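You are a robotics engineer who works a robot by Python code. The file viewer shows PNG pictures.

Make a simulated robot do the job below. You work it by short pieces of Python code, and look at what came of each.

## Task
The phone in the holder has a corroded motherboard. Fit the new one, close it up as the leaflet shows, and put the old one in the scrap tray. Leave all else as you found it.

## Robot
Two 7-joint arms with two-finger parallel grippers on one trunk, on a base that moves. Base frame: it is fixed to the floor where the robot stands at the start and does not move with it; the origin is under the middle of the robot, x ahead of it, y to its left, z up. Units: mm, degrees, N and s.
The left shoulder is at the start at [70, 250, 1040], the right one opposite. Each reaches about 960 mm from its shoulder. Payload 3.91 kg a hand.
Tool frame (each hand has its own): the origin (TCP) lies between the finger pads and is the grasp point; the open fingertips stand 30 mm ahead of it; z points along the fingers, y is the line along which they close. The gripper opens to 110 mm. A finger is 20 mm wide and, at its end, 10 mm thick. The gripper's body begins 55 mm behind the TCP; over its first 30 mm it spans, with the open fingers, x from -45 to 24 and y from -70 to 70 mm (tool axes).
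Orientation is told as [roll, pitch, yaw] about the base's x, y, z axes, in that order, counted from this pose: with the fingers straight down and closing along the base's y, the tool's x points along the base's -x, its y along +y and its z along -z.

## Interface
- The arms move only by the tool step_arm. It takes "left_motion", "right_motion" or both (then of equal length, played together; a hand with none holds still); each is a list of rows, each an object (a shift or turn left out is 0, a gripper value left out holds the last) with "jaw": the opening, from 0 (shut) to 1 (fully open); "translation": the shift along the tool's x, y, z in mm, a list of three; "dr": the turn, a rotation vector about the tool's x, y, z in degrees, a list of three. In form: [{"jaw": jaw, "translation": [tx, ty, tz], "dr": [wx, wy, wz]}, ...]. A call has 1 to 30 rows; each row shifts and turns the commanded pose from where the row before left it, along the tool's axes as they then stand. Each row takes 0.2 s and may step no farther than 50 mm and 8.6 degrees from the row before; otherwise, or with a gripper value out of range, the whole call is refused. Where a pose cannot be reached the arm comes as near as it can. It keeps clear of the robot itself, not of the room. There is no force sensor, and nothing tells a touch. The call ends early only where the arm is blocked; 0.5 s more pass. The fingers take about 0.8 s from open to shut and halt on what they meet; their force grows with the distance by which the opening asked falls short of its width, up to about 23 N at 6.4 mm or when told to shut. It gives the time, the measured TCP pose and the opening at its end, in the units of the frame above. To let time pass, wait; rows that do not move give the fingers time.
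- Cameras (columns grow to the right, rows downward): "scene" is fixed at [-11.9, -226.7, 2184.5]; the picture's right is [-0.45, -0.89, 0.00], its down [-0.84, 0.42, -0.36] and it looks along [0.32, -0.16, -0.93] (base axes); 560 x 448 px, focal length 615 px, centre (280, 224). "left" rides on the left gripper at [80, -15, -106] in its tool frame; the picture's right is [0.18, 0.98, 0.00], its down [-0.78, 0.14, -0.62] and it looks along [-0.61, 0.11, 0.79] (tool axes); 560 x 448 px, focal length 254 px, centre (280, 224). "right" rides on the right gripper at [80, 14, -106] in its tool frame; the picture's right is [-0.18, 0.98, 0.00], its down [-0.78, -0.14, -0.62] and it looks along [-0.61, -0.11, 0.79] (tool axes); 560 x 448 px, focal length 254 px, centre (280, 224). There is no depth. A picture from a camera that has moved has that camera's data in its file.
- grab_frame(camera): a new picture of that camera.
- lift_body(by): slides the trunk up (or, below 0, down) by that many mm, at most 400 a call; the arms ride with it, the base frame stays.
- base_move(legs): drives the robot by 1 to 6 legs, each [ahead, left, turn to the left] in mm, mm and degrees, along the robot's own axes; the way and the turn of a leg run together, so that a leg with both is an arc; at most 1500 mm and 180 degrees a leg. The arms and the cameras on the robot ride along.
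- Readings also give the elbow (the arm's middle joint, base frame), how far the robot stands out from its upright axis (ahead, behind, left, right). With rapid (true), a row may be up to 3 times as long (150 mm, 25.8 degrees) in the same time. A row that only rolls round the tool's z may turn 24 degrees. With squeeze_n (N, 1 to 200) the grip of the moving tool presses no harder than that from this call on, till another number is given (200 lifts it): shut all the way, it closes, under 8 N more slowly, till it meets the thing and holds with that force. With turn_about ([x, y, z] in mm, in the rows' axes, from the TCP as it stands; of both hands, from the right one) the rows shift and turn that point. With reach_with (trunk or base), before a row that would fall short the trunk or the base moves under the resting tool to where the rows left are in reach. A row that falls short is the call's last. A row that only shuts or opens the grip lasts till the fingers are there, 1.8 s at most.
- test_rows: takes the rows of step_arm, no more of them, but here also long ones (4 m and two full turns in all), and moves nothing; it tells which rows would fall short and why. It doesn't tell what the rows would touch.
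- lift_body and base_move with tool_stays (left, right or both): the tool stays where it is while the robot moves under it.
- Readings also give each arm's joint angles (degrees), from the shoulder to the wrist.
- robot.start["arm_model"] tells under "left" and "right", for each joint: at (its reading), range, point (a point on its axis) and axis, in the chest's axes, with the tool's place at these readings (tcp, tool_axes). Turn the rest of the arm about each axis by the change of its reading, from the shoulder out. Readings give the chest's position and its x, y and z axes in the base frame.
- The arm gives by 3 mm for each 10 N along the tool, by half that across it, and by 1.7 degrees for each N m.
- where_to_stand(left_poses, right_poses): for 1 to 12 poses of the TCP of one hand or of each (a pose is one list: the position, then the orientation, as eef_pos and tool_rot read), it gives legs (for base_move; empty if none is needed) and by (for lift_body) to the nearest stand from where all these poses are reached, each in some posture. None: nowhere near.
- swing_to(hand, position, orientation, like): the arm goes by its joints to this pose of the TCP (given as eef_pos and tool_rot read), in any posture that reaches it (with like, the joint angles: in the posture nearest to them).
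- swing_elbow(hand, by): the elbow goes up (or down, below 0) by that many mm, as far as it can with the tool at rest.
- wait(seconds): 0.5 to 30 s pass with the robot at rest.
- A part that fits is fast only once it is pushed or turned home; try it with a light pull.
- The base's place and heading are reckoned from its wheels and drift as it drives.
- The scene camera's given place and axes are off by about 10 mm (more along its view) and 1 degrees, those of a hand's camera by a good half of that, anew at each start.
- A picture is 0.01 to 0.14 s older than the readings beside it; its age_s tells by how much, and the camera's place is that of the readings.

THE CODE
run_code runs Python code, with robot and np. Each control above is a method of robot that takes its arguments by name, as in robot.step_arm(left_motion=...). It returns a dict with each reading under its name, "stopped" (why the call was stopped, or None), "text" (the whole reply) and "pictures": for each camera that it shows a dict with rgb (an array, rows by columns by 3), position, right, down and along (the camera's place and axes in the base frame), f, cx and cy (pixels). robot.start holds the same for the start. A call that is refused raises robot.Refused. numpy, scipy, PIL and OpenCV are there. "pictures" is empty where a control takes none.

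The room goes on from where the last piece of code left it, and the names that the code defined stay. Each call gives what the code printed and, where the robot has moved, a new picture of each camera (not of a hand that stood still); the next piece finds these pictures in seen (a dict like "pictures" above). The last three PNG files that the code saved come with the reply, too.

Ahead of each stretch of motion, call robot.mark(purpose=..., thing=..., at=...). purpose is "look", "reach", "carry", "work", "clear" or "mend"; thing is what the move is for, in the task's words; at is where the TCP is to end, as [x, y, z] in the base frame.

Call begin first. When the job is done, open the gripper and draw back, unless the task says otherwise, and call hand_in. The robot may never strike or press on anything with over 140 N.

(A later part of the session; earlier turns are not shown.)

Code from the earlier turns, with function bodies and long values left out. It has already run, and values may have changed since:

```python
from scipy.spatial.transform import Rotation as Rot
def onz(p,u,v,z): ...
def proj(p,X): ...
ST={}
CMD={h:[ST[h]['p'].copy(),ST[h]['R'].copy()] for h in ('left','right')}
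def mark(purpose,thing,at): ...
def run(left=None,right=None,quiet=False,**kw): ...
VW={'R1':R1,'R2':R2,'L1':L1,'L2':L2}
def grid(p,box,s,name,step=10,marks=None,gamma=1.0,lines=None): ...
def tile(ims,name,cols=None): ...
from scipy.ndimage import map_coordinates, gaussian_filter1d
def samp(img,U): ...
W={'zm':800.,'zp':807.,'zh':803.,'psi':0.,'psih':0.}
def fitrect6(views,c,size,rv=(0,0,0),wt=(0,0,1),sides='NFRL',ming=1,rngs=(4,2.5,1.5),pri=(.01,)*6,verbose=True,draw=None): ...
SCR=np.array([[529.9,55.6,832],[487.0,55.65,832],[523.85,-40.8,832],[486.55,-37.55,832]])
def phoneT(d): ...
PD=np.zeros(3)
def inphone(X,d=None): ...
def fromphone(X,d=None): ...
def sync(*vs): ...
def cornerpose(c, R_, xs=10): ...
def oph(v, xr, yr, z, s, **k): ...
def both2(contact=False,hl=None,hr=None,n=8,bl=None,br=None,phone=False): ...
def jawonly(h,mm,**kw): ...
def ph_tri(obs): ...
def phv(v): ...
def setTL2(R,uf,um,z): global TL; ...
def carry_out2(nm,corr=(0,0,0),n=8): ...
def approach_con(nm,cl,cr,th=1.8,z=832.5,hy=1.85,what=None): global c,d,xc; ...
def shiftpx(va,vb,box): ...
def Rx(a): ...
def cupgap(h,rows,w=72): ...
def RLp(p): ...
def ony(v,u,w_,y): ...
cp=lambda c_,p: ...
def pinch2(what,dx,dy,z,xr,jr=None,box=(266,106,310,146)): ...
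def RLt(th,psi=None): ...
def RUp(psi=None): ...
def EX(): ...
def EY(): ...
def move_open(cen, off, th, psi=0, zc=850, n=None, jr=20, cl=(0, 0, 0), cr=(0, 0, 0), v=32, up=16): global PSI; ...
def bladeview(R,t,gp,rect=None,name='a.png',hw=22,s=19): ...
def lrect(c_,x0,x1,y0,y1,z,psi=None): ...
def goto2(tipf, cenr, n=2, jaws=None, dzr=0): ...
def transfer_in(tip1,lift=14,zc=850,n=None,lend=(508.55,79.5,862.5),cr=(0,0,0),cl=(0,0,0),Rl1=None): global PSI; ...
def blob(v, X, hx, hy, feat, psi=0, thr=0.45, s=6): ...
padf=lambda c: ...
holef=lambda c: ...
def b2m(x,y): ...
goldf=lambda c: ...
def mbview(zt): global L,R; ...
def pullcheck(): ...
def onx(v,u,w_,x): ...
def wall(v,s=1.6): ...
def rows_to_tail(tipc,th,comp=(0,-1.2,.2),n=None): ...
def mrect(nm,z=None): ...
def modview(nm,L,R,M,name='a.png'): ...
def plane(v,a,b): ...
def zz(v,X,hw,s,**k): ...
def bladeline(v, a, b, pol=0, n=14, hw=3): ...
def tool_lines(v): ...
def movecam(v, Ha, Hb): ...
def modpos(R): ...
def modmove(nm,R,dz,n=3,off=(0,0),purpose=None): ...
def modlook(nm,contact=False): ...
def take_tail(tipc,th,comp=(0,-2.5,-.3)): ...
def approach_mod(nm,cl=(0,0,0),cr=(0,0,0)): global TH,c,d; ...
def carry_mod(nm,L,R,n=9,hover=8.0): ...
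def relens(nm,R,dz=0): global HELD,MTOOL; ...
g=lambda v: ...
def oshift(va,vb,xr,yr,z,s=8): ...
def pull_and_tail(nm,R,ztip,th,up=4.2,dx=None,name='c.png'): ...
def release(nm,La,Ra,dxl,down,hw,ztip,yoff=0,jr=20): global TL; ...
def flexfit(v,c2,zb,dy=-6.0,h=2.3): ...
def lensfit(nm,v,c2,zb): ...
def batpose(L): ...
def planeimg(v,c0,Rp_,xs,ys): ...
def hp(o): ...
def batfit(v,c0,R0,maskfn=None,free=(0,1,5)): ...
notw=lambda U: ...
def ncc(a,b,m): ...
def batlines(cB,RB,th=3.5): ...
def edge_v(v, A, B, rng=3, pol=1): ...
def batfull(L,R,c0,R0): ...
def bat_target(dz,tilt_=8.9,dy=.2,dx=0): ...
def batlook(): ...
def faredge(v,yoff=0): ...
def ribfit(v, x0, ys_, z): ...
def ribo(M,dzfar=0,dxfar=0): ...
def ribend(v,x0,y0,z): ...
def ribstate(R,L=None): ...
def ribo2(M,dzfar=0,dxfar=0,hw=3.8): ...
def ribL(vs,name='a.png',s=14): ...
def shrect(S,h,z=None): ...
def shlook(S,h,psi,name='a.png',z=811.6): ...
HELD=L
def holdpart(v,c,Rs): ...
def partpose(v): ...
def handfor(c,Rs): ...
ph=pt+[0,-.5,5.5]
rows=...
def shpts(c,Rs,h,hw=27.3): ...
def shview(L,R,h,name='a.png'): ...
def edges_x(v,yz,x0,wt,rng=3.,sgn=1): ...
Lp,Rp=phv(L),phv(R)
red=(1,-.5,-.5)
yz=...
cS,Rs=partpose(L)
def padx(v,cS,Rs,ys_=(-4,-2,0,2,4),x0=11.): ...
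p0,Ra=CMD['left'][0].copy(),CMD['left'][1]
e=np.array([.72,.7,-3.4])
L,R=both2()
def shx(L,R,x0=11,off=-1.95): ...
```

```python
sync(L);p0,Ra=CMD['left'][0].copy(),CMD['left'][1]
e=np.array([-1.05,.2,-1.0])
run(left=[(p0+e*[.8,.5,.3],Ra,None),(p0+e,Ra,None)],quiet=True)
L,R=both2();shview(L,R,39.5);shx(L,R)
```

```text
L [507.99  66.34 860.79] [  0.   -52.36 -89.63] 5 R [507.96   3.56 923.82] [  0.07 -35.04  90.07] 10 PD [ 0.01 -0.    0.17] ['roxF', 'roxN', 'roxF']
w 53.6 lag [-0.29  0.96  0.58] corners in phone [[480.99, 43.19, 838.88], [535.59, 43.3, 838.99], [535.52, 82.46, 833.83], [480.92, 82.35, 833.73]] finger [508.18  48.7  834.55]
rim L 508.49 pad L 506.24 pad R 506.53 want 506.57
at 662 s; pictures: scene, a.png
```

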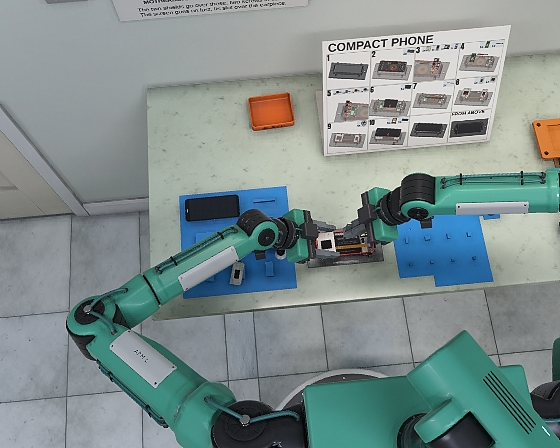

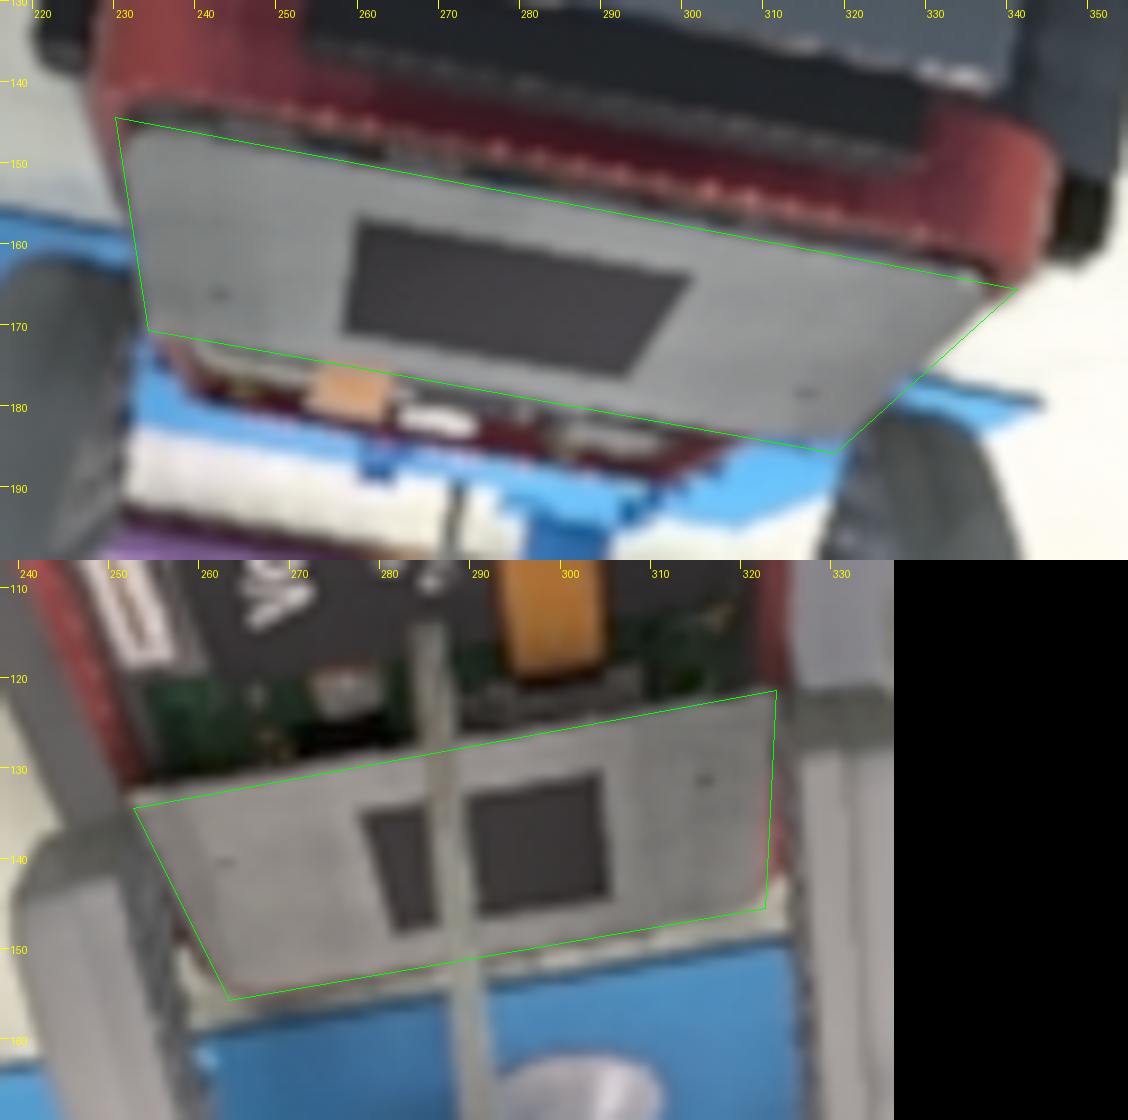

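```python
sync(L);p0,Ra=CMD['left'][0].copy(),CMD['left'][1];Lpre=L
e=np.array([.1,-.8,-2.2])
run(left=[(p0+e*[1,.8,.3],Ra,None),(p0+e*[1,1,.7],Ra,None),(p0+e,Ra,None)],quiet=True)
L,R=both2(contact='left');shview(L,R,39.5);shx(L,R);print(shiftpx(Lpre,L,(250,150,310,182)))
```

```text
L [507.84  64.99 858.48] [  0.02 -52.41 -89.66] 5 R [508.07   2.61 923.74] [  0.11 -35.06  90.03] 11 PD [0.03 0.07 0.18] ['roxF', 'roxN', 'roxF', 'royL']
w 53.6 lag [-0.25 -0.56 -0.11] corners in phone [[480.82, 41.75, 836.58], [535.42, 41.84, 836.7], [535.37, 81.0, 831.51], [480.77, 80.9, 831.39]] finger [508.01  47.24 832.25]
rim L 508.44 pad L 506.08 pad R 506.43 want 506.57
(array([-0.07, -0.06], dtype=float32), 0.949)
at 663 s; pictures: scene, a.png
```

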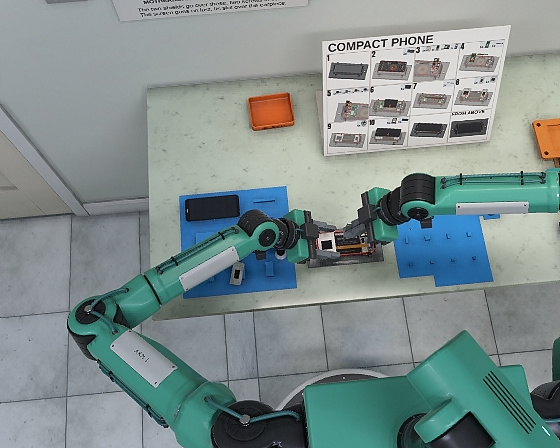

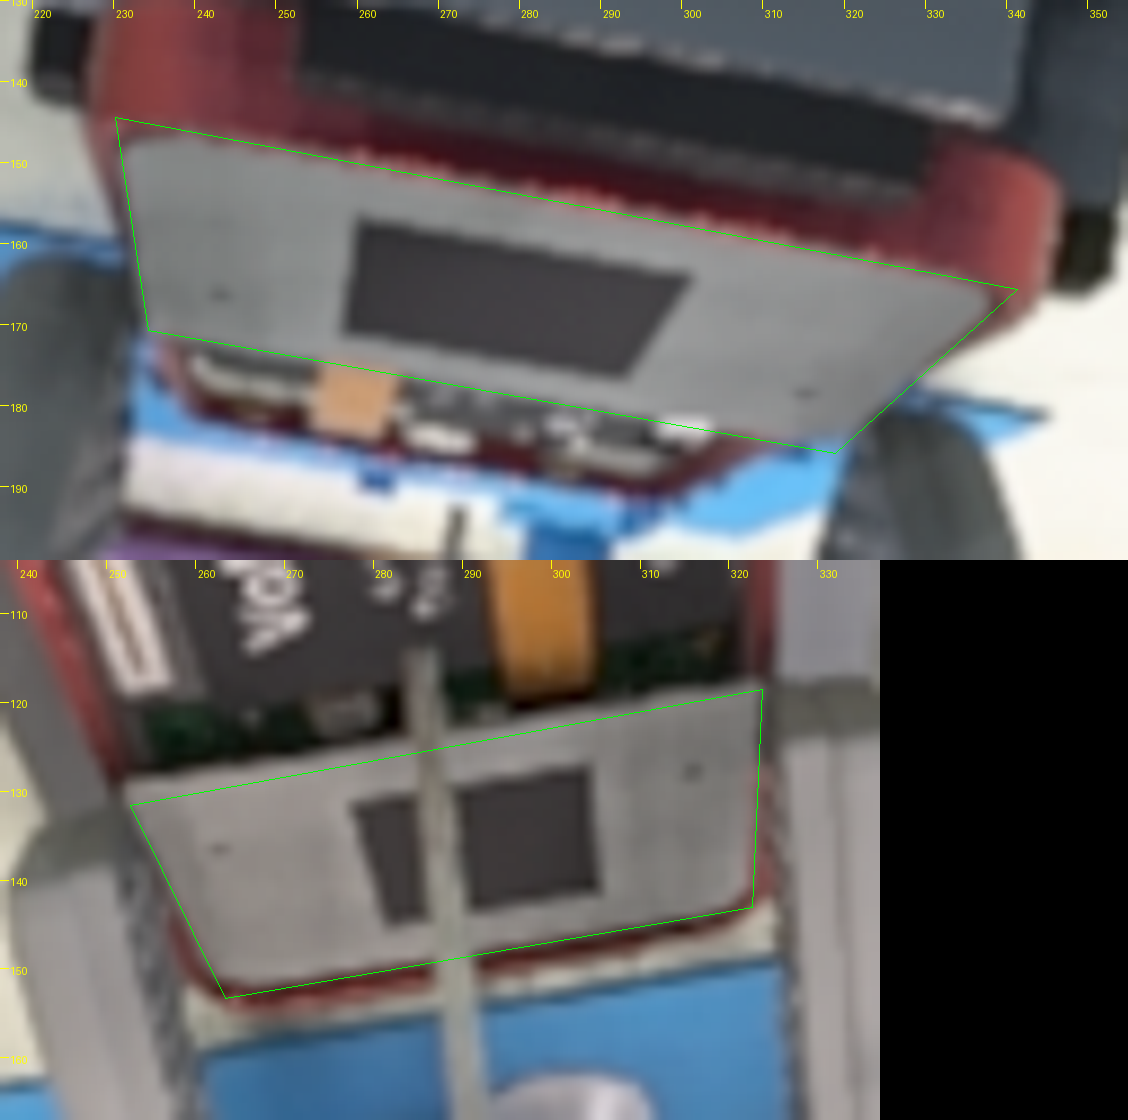

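```python
sync(L);p0,Ra=CMD['left'][0].copy(),CMD['left'][1];Lpre=L;Rpre=R
e=np.array([.1,2.4,.1])
run(left=[(p0+e*.4,Ra,None),(p0+e*.8,Ra,None),(p0+e,Ra,None)],quiet=True)
L,R=both2(contact='left');shview(L,R,39.5);shx(L,R);print(shiftpx(Lpre,L,(250,150,310,182)),'phone',oshift(Rpre,R,(486,524),(-14,10),828.9),'plate',oshift(Rpre,R,(460,476),(-14,40),804.6))
```

```text
L [508.02  67.74 858.29] [  0.06 -52.5  -89.68] 3 R [507.89   2.48 923.86] [  0.1  -35.08  90.05] 11 PD [0.01 0.07 0.17] ['roxF', 'roxN', 'roxF', 'royL']
w 53.6 lag [ 0.08  0.35 -0.29] corners in phone [[481.04, 44.46, 836.42], [535.64, 44.57, 836.56], [535.57, 83.72, 831.3], [480.97, 83.61, 831.16]] finger [508.23  49.96 832.09]
rim L 508.56 pad L 506.28 pad R 506.58 want 506.57
(array([-0.25,  0.46], dtype=float32), 0.947) phone (np.float32(0.01), np.float32(-0.01), 0.99) plate (np.float32(-0.01), np.float32(-0.08), 0.96)
at 663 s; pictures: scene, a.png
```

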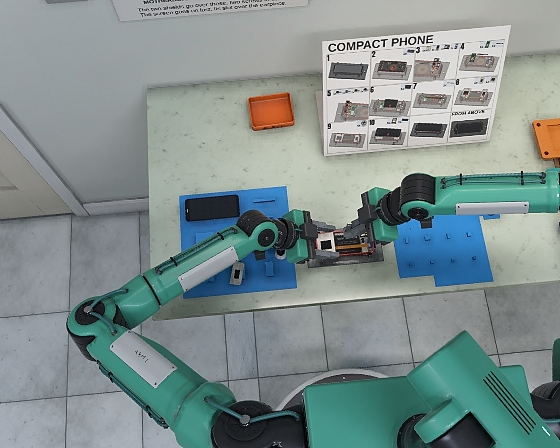

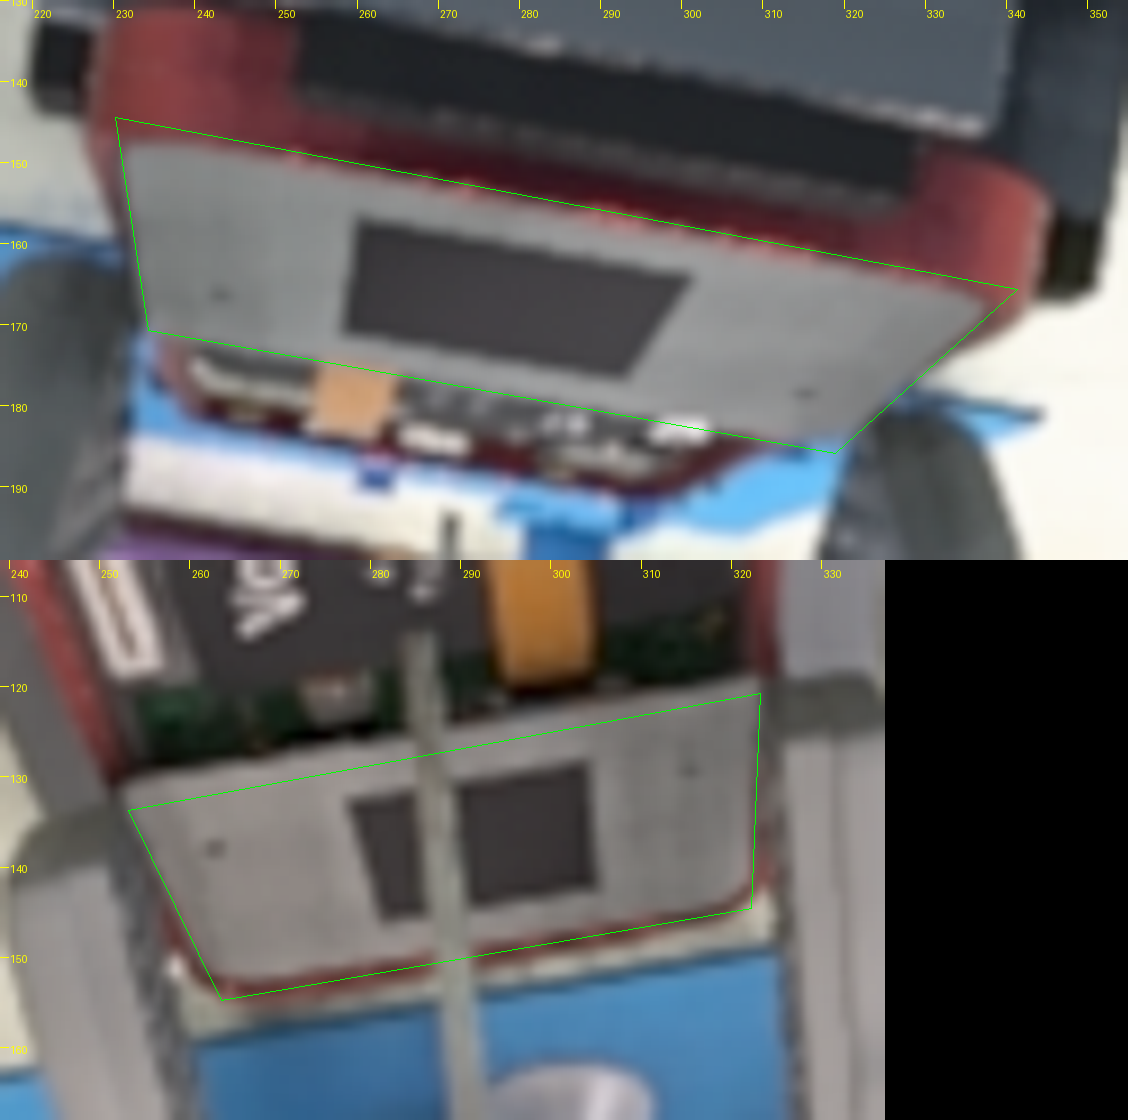

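```python
def padfit(L,R,off=(-1.95,0.0),size=(21.58,24.56),c0=None,Rs=None,views=None):
    if c0 is None: c0,Rs=partpose(L)
    x=fitrect6(views or [L,R],c0+Rs@[off[0],off[1],0],size,Rot.from_matrix(Rs).as_rotvec(degrees=True),wt=(-1,-1,-1),ming=5,rngs=(2.5,1.5,1.5),pri=(.01,.01,.01,3,3,3),verbose=True)
    return inphone(x[:3]),x[3:]
pc,rv=padfit(L,R);print(pc,rv,'model',inphone(partpose(L)[0]))
print('edge',pc+Rot.from_rotvec(rv,degrees=True).apply([1.95,19.75,0]))
```

```text
rect [506.33  62.57 833.57  -7.63  -0.16   0.28] rms 0.19 NFRLNFRL
[506.44  62.51 833.57] [-7.63 -0.16  0.28] model [508.3   64.09 833.86]
edge [508.3   82.09 830.96]
at 663 s; pictures: none, as the robot has not moved
```

```python
sync(L);p0,Ra=CMD['left'][0].copy(),CMD['left'][1];Lpre=L;Rpre=R
e=np.array([.05,1.0,.7])
run(left=[(p0+e*[1,.3,.8],Ra,None),(p0+e,Ra,None)],quiet=True)
L,R=both2(contact='left');print('lag',L['H'][0]-CMD['left'][0],'phone',oshift(Rpre,R,(486,524),(-14,10),828.9))
pc,rv=padfit(L,R);ed=pc+Rot.from_rotvec(rv,degrees=True).apply([1.95,19.75,0]);print(pc,rv,'edge',ed)
if 82.6<ed[1]<83.7 and ed[2]<832.6 and abs(pc[0]-506.57)<.45:
    jawonly('left',55.4)
    L,R=both2();pc,rv=padfit(L,R,c0=fromphone(np.array([508.5,63.23,831.5])),Rs=phoneT(PD)[0]);print(pc,rv)
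shview(L,R,39.5)
```

```text
L [508.09  67.65 859.1 ] [ -0.07 -52.43 -89.59] 4 R [508.08   2.76 923.69] [  0.11 -35.06  90.04] 13 PD [0.04 0.06 0.18] ['roxF', 'roxN', 'roxF', 'royL']
lag [ 0.02 -1.09  0.12] phone (np.float32(-0.01), np.float32(0.79), 0.98)
rect [506.31  63.39 834.57  -7.55  -0.07   0.27] rms 0.18 NFRLNFRL
[506.41  63.34 834.57] [-7.55 -0.07  0.27] edge [508.27  82.93 831.97]
left jaw 55.4 w 55.7 dt 0.8
L [508.12  68.48 858.62] [ -0.3  -52.04 -89.44] 4 R [508.     3.58 923.8 ] [  0.07 -35.04  90.07] 10 PD [ 0.03 -0.    0.19] ['roxN', 'roxF']
rect [505.99  62.87 832.2    0.03   0.01   0.18] rms 0.4 FLNFRL
[506.1   62.87 832.2 ] [0.03 0.01 0.18]
w 55.7 lag [ 0.05 -0.26 -0.36] corners in phone [[481.03, 45.48, 836.67], [535.63, 45.53, 836.6], [535.58, 84.72, 831.67], [480.98, 84.67, 831.74]] finger [508.21  50.98 832.29]
at 665 s; pictures: scene, a.png
```

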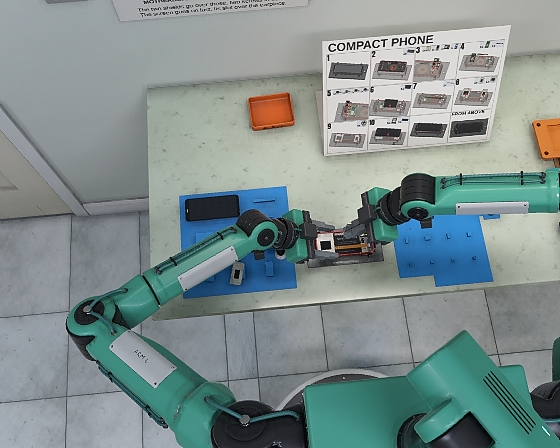

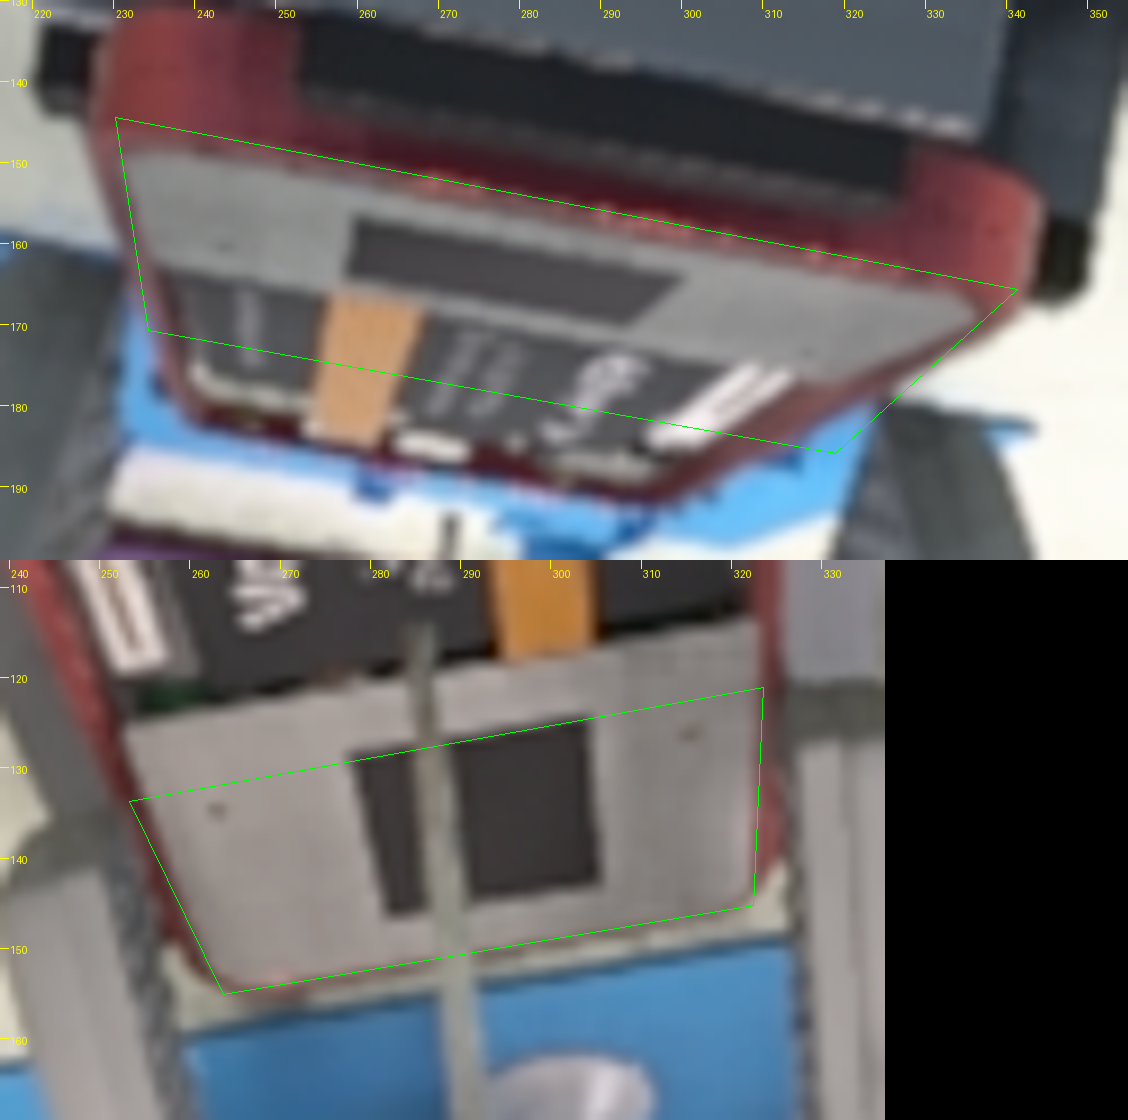

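```python
c0=fromphone(np.array([506.55,63.23,831.6]))
x=fitrect6([L,R],c0,(21.58,24.56),(0,0,.2),wt=(-1,-1,-1),ming=5,rngs=(3,2,1.5,1.5),pri=(.01,)*6);print(inphone(x[:3]))
def seatlines(v,which=1):
    c_,h=((np.array([508.5,63.25,831.45]),39.5) if which==1 else (np.array([508.5,-30.85,831.45]),26.4));ps=(21.58,24.56) if which==1 else (21.55,11.48);pc=np.array([506.59,63.23,831.45]) if which==1 else np.array([506.45,-31.2,831.45])
    vv=phv(v);return [proj(vv,shpts(c_,np.eye(3),h)),proj(vv,shpts(pc,np.eye(3),ps[1],ps[0]/2))],[proj(vv,np.r_[SCR[k][:2],831.45]) for k in ('AB' if which==1 else 'CD')]
def seatview(L,R,which=1,name='a.png'):
    ims=[]
    for v in (L,R):
        ls,mk=seatlines(v,which);U=ls[0];b=(int(U[:,0].min()-12),max(int(U[:,1].min()-10),0),int(U[:,0].max()+12),int(U[:,1].max()+10));ims.append(grid(v,b,min(1400/(b[2]-b[0]),600/(b[3]-b[1])),None,gamma=.8,lines=ls,marks=mk))
    tile(ims,name,cols=1)
seatview(L,R)
```

```text
rect [506.17  63.69 831.82   2.82   0.47  -0.48] rms 0.06 RLNFRL
[506.29  63.7  831.82]
Traceback (most recent call last):
  File "code417", line 11, in <module>
    seatview(L,R)
    ~~~~~~~~^^^^^
  File "code417", line 9, in seatview
    ls,mk=seatlines(v,which);U=ls[0];b=(int(U[:,0].min()-12),max(int(U[:,1].min()-10),0),int(U[:,0].max()+12),int(U[:,1].max()+10));ims.append(grid(v,b,min(1400/(b[2]-b[0]),600/(b[3]-b[1])),None,gamma=.8,lines=ls,marks=mk))
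          ~~~~~~~~~^^^^^^^^^
  File "code417", line 5, in seatlines
    vv=phv(v);return [proj(vv,shpts(c_,np.eye(3),h)),proj(vv,shpts(pc,np.eye(3),ps[1],ps[0]/2))],[proj(vv,np.r_[SCR[k][:2],831.45]) for k in ('AB' if which==1 else 'CD')]
                                                                                                                ~~~^^^
IndexError: only integers, slices (`:`), ellipsis (`...`), numpy.newaxis (`None`) and integer or boolean arrays are valid indices
at 665 s; pictures: none, as the robot has not moved
```

```python
print(SCR)
HOLE=dict(A=np.array([530.08,55.57]),B=np.array([487.18,55.62]),C=np.array([523.95,-41.15]),D=np.array([486.7,-37.75]))
def seatlines(v,which=1):
    c_,h=((np.array([508.5,63.25,831.45]),39.5) if which==1 else (np.array([508.5,-30.85,831.45]),26.4));ps=(21.58,24.56) if which==1 else (21.55,11.48);pc=np.array([506.59,63.23,831.45]) if which==1 else np.array([506.45,-31.2,831.45])
    vv=phv(v);return [proj(vv,shpts(c_,np.eye(3),h)),proj(vv,shpts(pc,np.eye(3),ps[1],ps[0]/2))],[proj(vv,np.r_[HOLE[k],831.45]) for k in ('AB' if which==1 else 'CD')]
seatview(L,R)
x=fitrect6([L,R],c0,(21.58,24.56),(0,0,.2),wt=(-1,-1,-1),ming=5,rngs=(3,2,1.5,1.5),pri=(.01,)*6,draw='b.png')
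```

```text
[[530.08  55.57 831.1 ]
 [487.18  55.62 831.1 ]
 [523.95 -41.15 830.4 ]
 [486.7  -37.75 830.4 ]]
rect [506.17  63.69 831.82   2.82   0.47  -0.48] rms 0.06 RLNFRL
at 665 s; pictures: a.png, b.png
```

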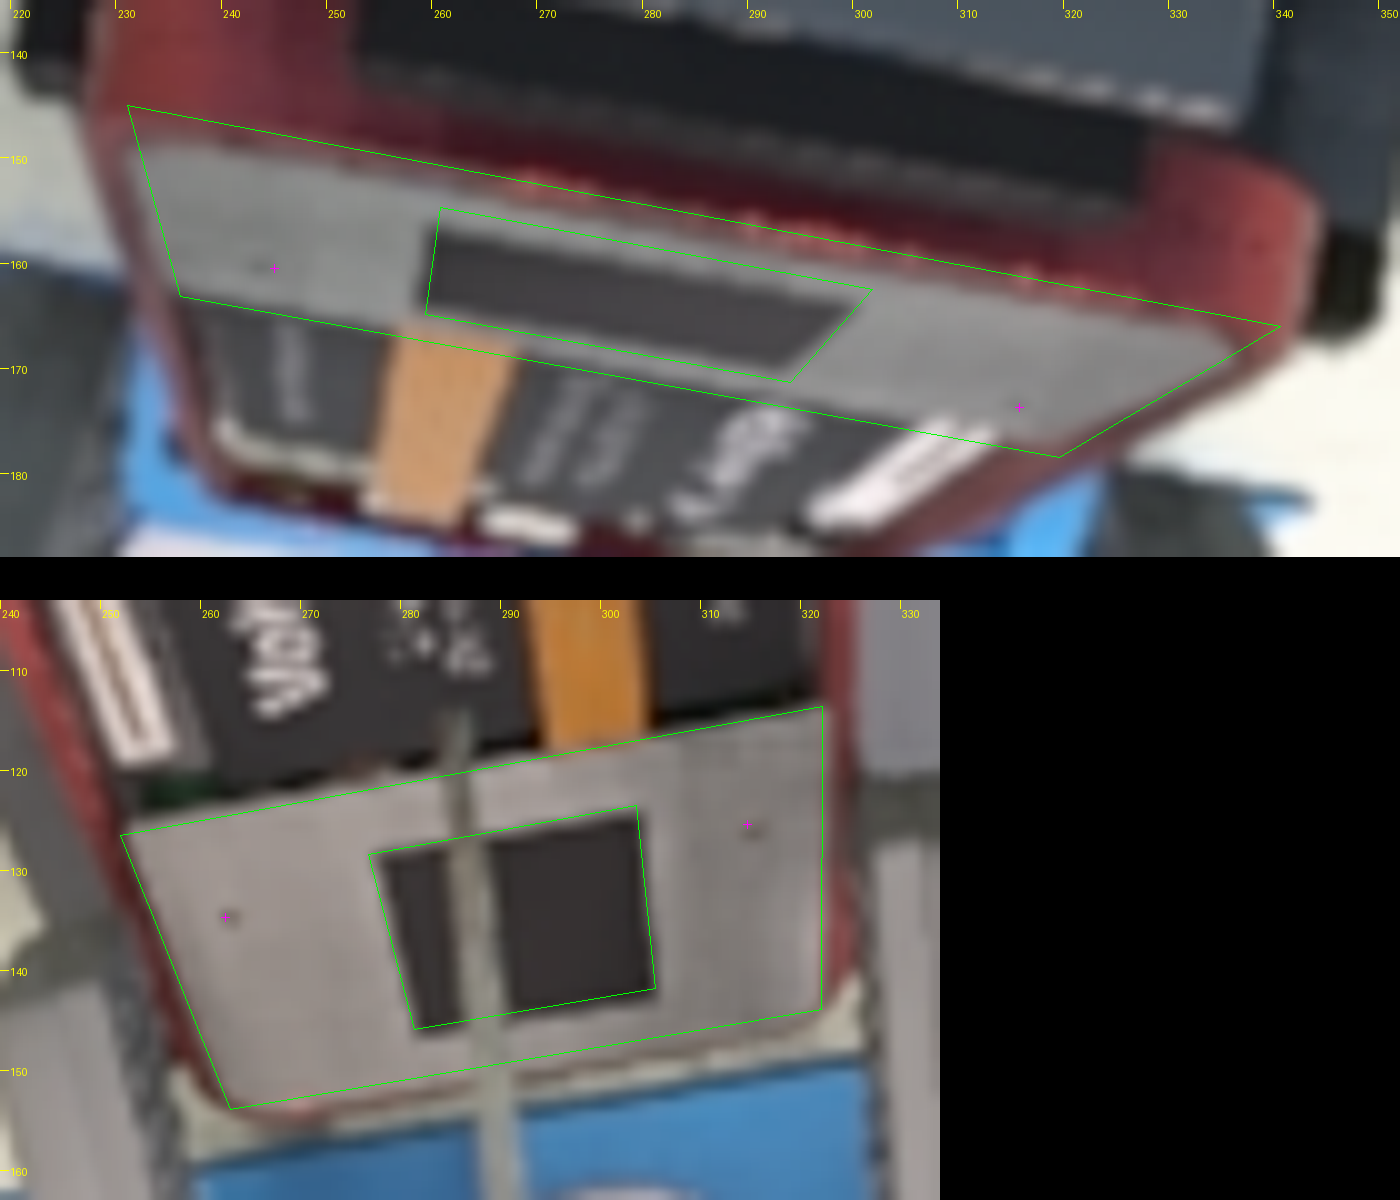

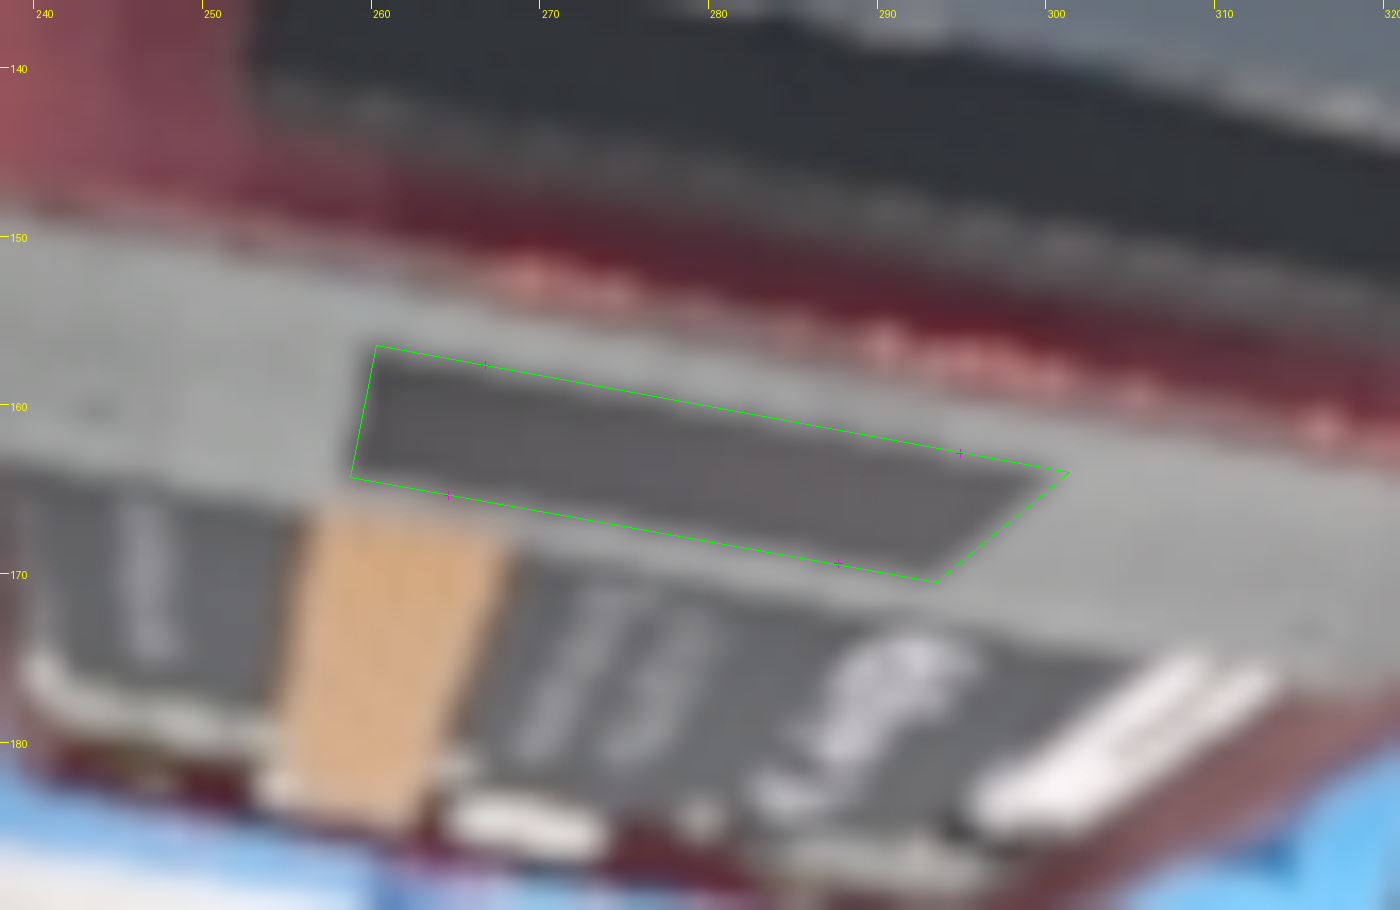

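```python
sync(L);p0,Ra=CMD['left'][0].copy(),CMD['left'][1]
pc=cornerpose([504.5,63,830.9],Ra)
rows=[(p0+[0,1,3],Ra,50),(p0+[-1.5,5,4.5],Ra,0),(pc+[0,-2,5],Ra,0),(pc+[0,0,4],Ra,0),(pc+[0,0,2.5],Ra,0),(pc+[0,0,1],Ra,0),(pc,Ra,0)]
mark('mend','left shield, ease it off the rim',pc)
run(left=rows,quiet=True)
def padnow(L,R,which=1):
    c0=fromphone(np.array([506.55,63.23,831.6]) if which==1 else np.array([506.45,-31.2,831.6]))
    x=fitrect6([L,R],c0,(21.58,24.56) if which==1 else (21.55,11.48),(0,0,.2),wt=(-1,-1,-1),ming=5,rngs=(3,2,1.5,1.5),pri=(.01,)*6);print('pad',inphone(x[:3]),x[3:]-[0,0,PD[2]],'finger',inphone(L['H'][0]+L['H'][1]@[10,0,30]),'lag',L['H'][0]-CMD['left'][0])
Lpre,Rpre=L,R
L,R=both2(contact='left');padnow(L,R);seatview(L,R)
```

```text
L [504.17  80.97 857.77] [ -0.41 -52.07 -89.28] 7 R [507.65   4.1  923.72] [  0.02 -35.04  90.12] 11 PD [-0.08 -0.    0.21] ['roxN', 'roxF', 'roxN', 'roxF']
rect [505.99  61.82 832.72  -0.98   0.28   0.95] rms 0.23 NFRL
pad [506.23  61.83 832.72] [-0.98  0.28  0.74] finger [504.42  63.47 831.44] lag [-0.29  0.41  0.57]
at 667 s; pictures: scene, left, a.png
```

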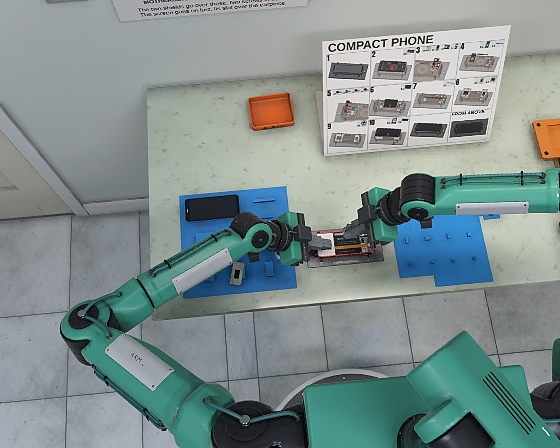

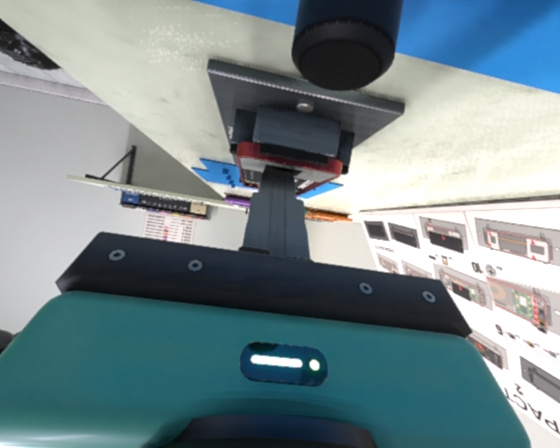

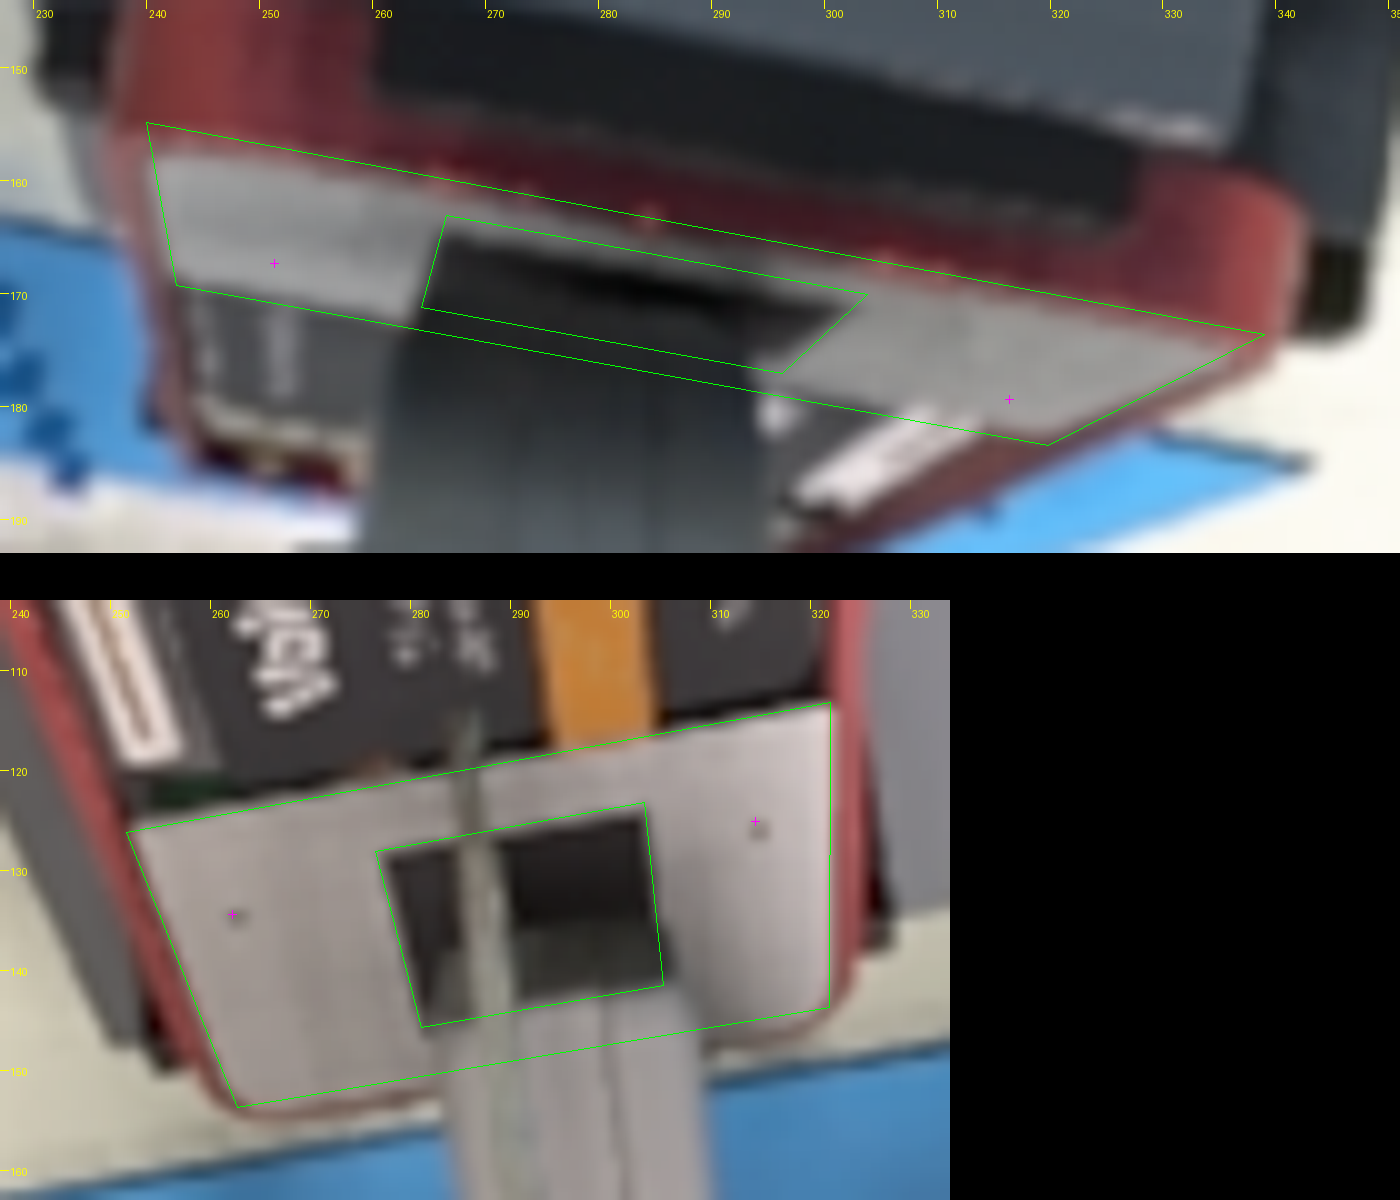

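```python
p0,Ra=CMD['left'][0].copy(),CMD['left'][1];Lpre,Rpre=L,R
e=np.array([.35,-1.5,-.6])
run(left=[(p0+e*[.3,.3,.7],Ra,None),(p0+e*[.7,.7,1],Ra,None),(p0+e,Ra,None)],quiet=True)
L,R=both2(contact='left');print('finger',inphone(L['H'][0]+L['H'][1]@[10,0,30]),'lag',L['H'][0]-CMD['left'][0]);seatview(L,R)
def holes(R,ks='AB',z=831.45):
    vv=phv(R);out=[]
    for k in ks:
        u=proj(vv,np.r_[HOLE[k],z]);U=np.stack(np.meshgrid(u[0]+np.arange(-3.5,3.51,.25),u[1]+np.arange(-3.5,3.51,.25)),-1);o=samp(R['rgbf'],U).mean(-1)
        w_=np.clip(np.median(o)-o-.45*(np.median(o)-o.min()),0,None);uc=(U*w_[...,None]).sum((0,1))/w_.sum();out.append((k,(onz(vv,*uc,z)[:2]-HOLE[k]).round(2),round(float(np.median(o)-o.min()))))
    return out
print(holes(Rpre),holes(R),'phone',oshift(Rpre,R,(486,524),(-14,10),828.9))
```

```text
L [503.97  79.53 857.43] [ -0.42 -52.08 -89.28] 6 R [507.76   4.09 923.87] [  0.   -35.05  90.13] 12 PD [-0.07 -0.    0.21] ['roxN', 'roxF', 'roxN', 'roxF']
finger [504.2   62.02 831.1 ] lag [-0.84  0.47  0.83]
[('A', array([-0.33,  0.46]), 39), ('B', array([-0.14,  1.41]), 40)] [('A', array([-0.22,  0.3 ]), 40), ('B', array([0.14, 0.98]), 37)] phone (np.float32(0.01), np.float32(-0.0), 0.99)
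at 668 s; pictures: scene, a.png
```

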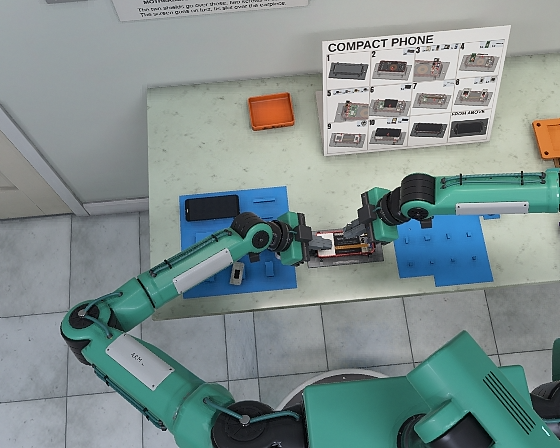

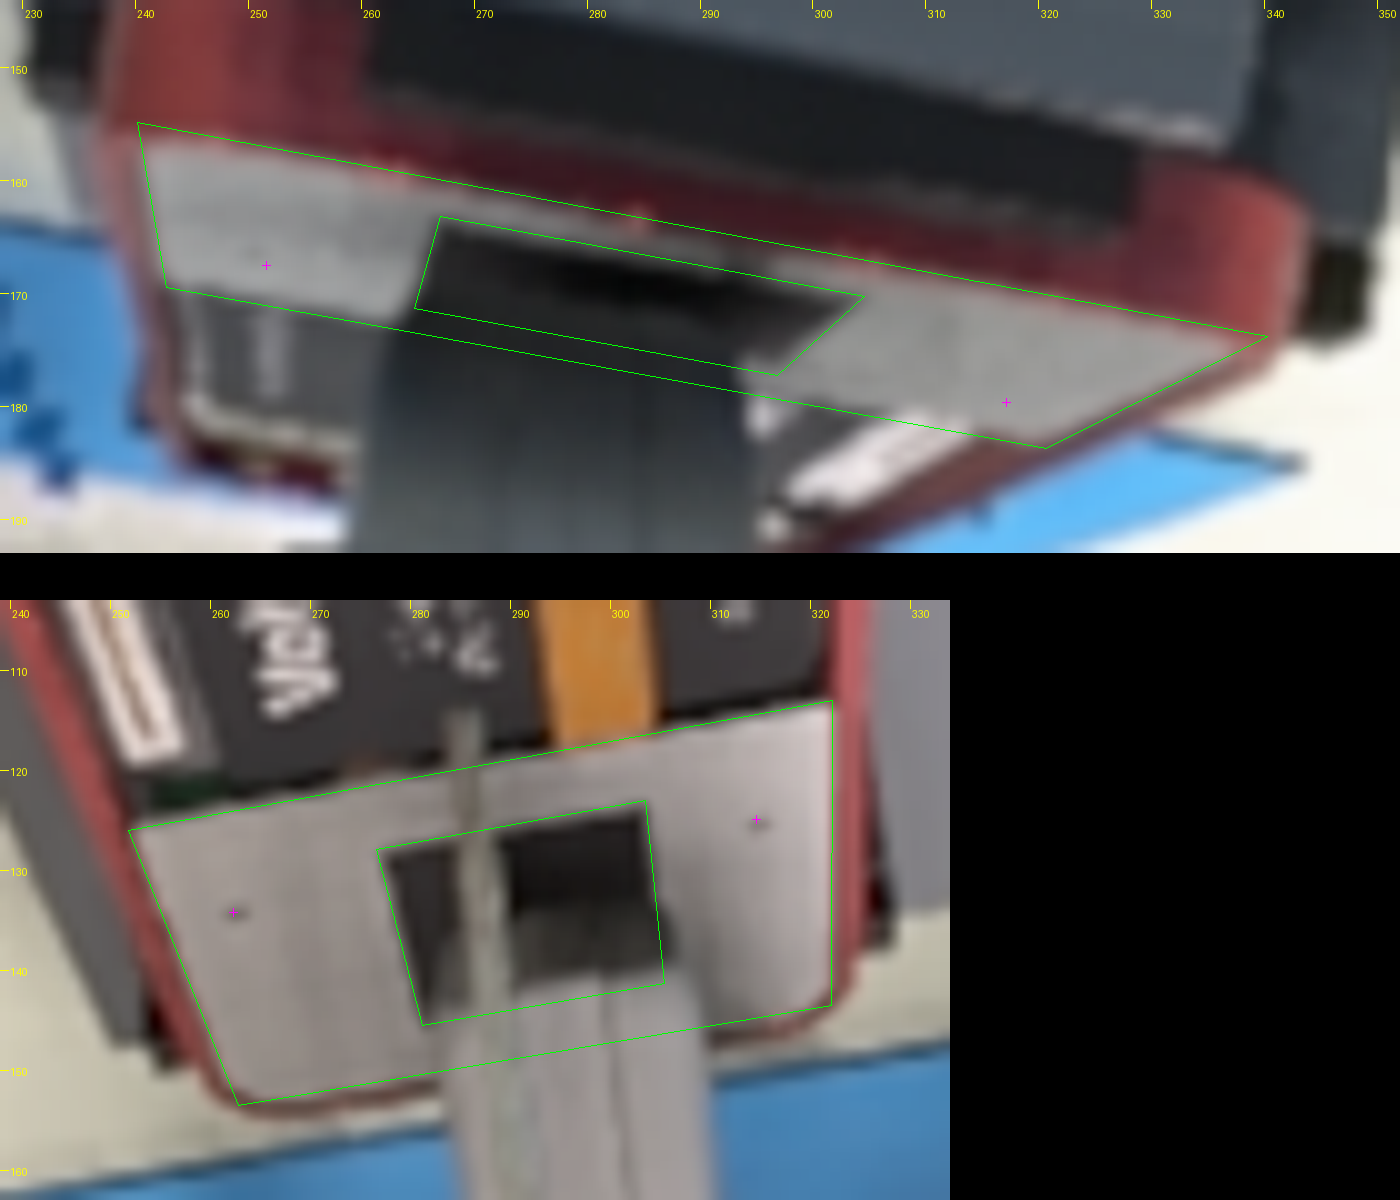

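```python
ks=[k for k in VW if k.startswith('R')][-16:];print([(k,VW[k]['H'][0].round(1).tolist()) for k in ks])
Rb=VW[ks[[i for i,k in enumerate(ks) if abs(VW[k]['H'][0][0]-508)<1.5][0]]];print(shiftpx(Rb,R,(230,40,320,105)))
Rb2=dict(R);Rb2['rgbf']=Rb['rgbf'];Rb2['rgb']=Rb['rgb']
def bosses(R,ks='AB',z=830.5):
    vv=phv(R);out=[]
    for k in ks:
        u=proj(vv,np.r_[HOLE[k],z]);U=np.stack(np.meshgrid(u[0]+np.arange(-5,5.01,.25),u[1]+np.arange(-4,4.01,.25)),-1);o=samp(R['rgbf'],U);e=o[...,0]*1.+o[...,1]*.2-o[...,2]*.6
        w_=np.clip((e-.55*e.max())/(.15*e.max()),0,1);uc=(U*w_[...,None]).sum((0,1))/w_.sum();out.append((k,(onz(vv,*uc,z)[:2]-HOLE[k]).round(2)))
    return out
print(bosses(Rb2))
tile([oph(Rb2,(478,540),(44,68),830.5,14,step=4,marks=[HOLE['A'],HOLE['B']]),oph(R,(478,540),(44,68),831.45,14,step=4,marks=[HOLE['A'],HOLE['B']])],'a.png')
```

```text
[('R343', [497.7, 26.8, 905.7]), ('R344', [497.6, 29.9, 908.6]), ('R345', [497.4, 28.6, 906.6]), ('R346', [497.5, 28.9, 907.1]), ('R347', [507.5, 4.1, 923.8]), ('R348', [507.4, 4.4, 923.8]), ('R349', [507.5, 3.5, 923.7]), ('R350', [508.0, 3.5, 923.8]), ('R351', [508.0, 3.5, 923.8]), ('R352', [508.0, 3.6, 923.8]), ('R353', [508.1, 2.6, 923.7]), ('R354', [507.9, 2.5, 923.9]), ('R355', [508.1, 2.8, 923.7]), ('R356', [508.0, 3.6, 923.8]), ('R357', [507.6, 4.1, 923.7]), ('R358', [507.8, 4.1, 923.9])]
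(array([0.74, 0.82], dtype=float32), 0.987)
[('A', array([0.07, 0.86])), ('B', array([0.38, 1.28]))]
at 668 s; pictures: a.png
```

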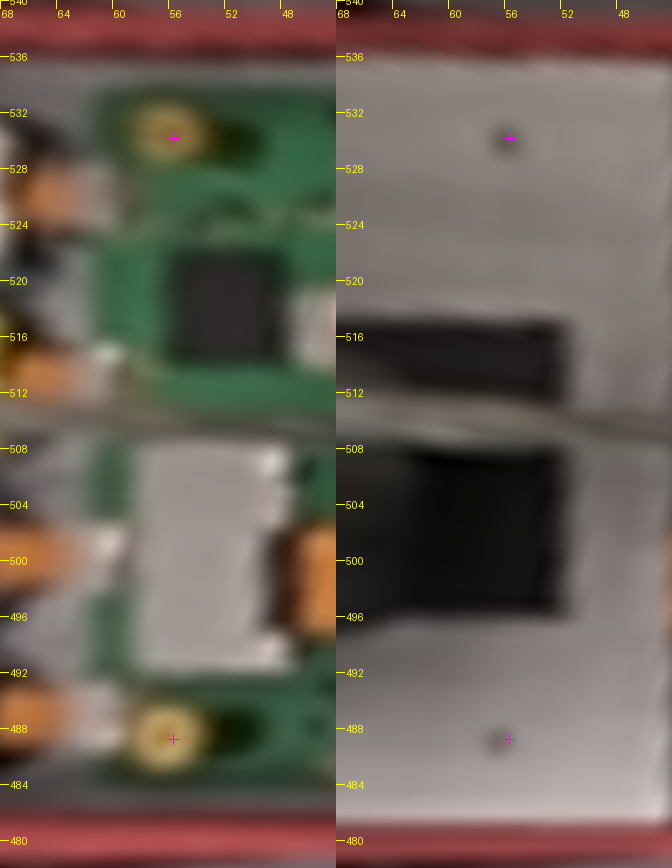

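```python
p0,Ra=CMD['left'][0].copy(),CMD['left'][1];Lpre,Rpre=L,R
e=np.array([0,0,-3.0])
mark('work','left shield, push home',p0+e)
run(left=[(p0+e*f,Ra,None) for f in (.3,.7,1,1)],quiet=True)
L,R=both2(contact='left');print('finger',inphone(L['H'][0]+L['H'][1]@[10,0,30]),'lag',L['H'][0]-CMD['left'][0]);seatview(L,R)
print(holes(Rpre),holes(R),'phone',shiftpx(Rpre,R,(230,40,320,105)),'shield',shiftpx(Rpre,R,(255,118,284,140)))
```

```text
L [504.63  78.93 857.11] [ -0.24 -52.29 -89.43] 6 R [507.53   4.07 923.86] [ -0.01 -35.04  90.11] 11 PD [-0.06 -0.    0.2 ] ['roxN', 'roxF', 'roxN', 'roxF']
finger [504.89  61.32 830.85] lag [-0.19 -0.13  3.51]
[('A', array([-0.22,  0.3 ]), 40), ('B', array([0.14, 0.98]), 37)] [('A', array([-0.13,  0.32]), 41), ('B', array([0.16, 1.09]), 29)] phone (array([-0.25,  0.25], dtype=float32), 0.988) shield (array([-0.19,  0.33], dtype=float32), 0.978)
at 669 s; pictures: scene, a.png
```

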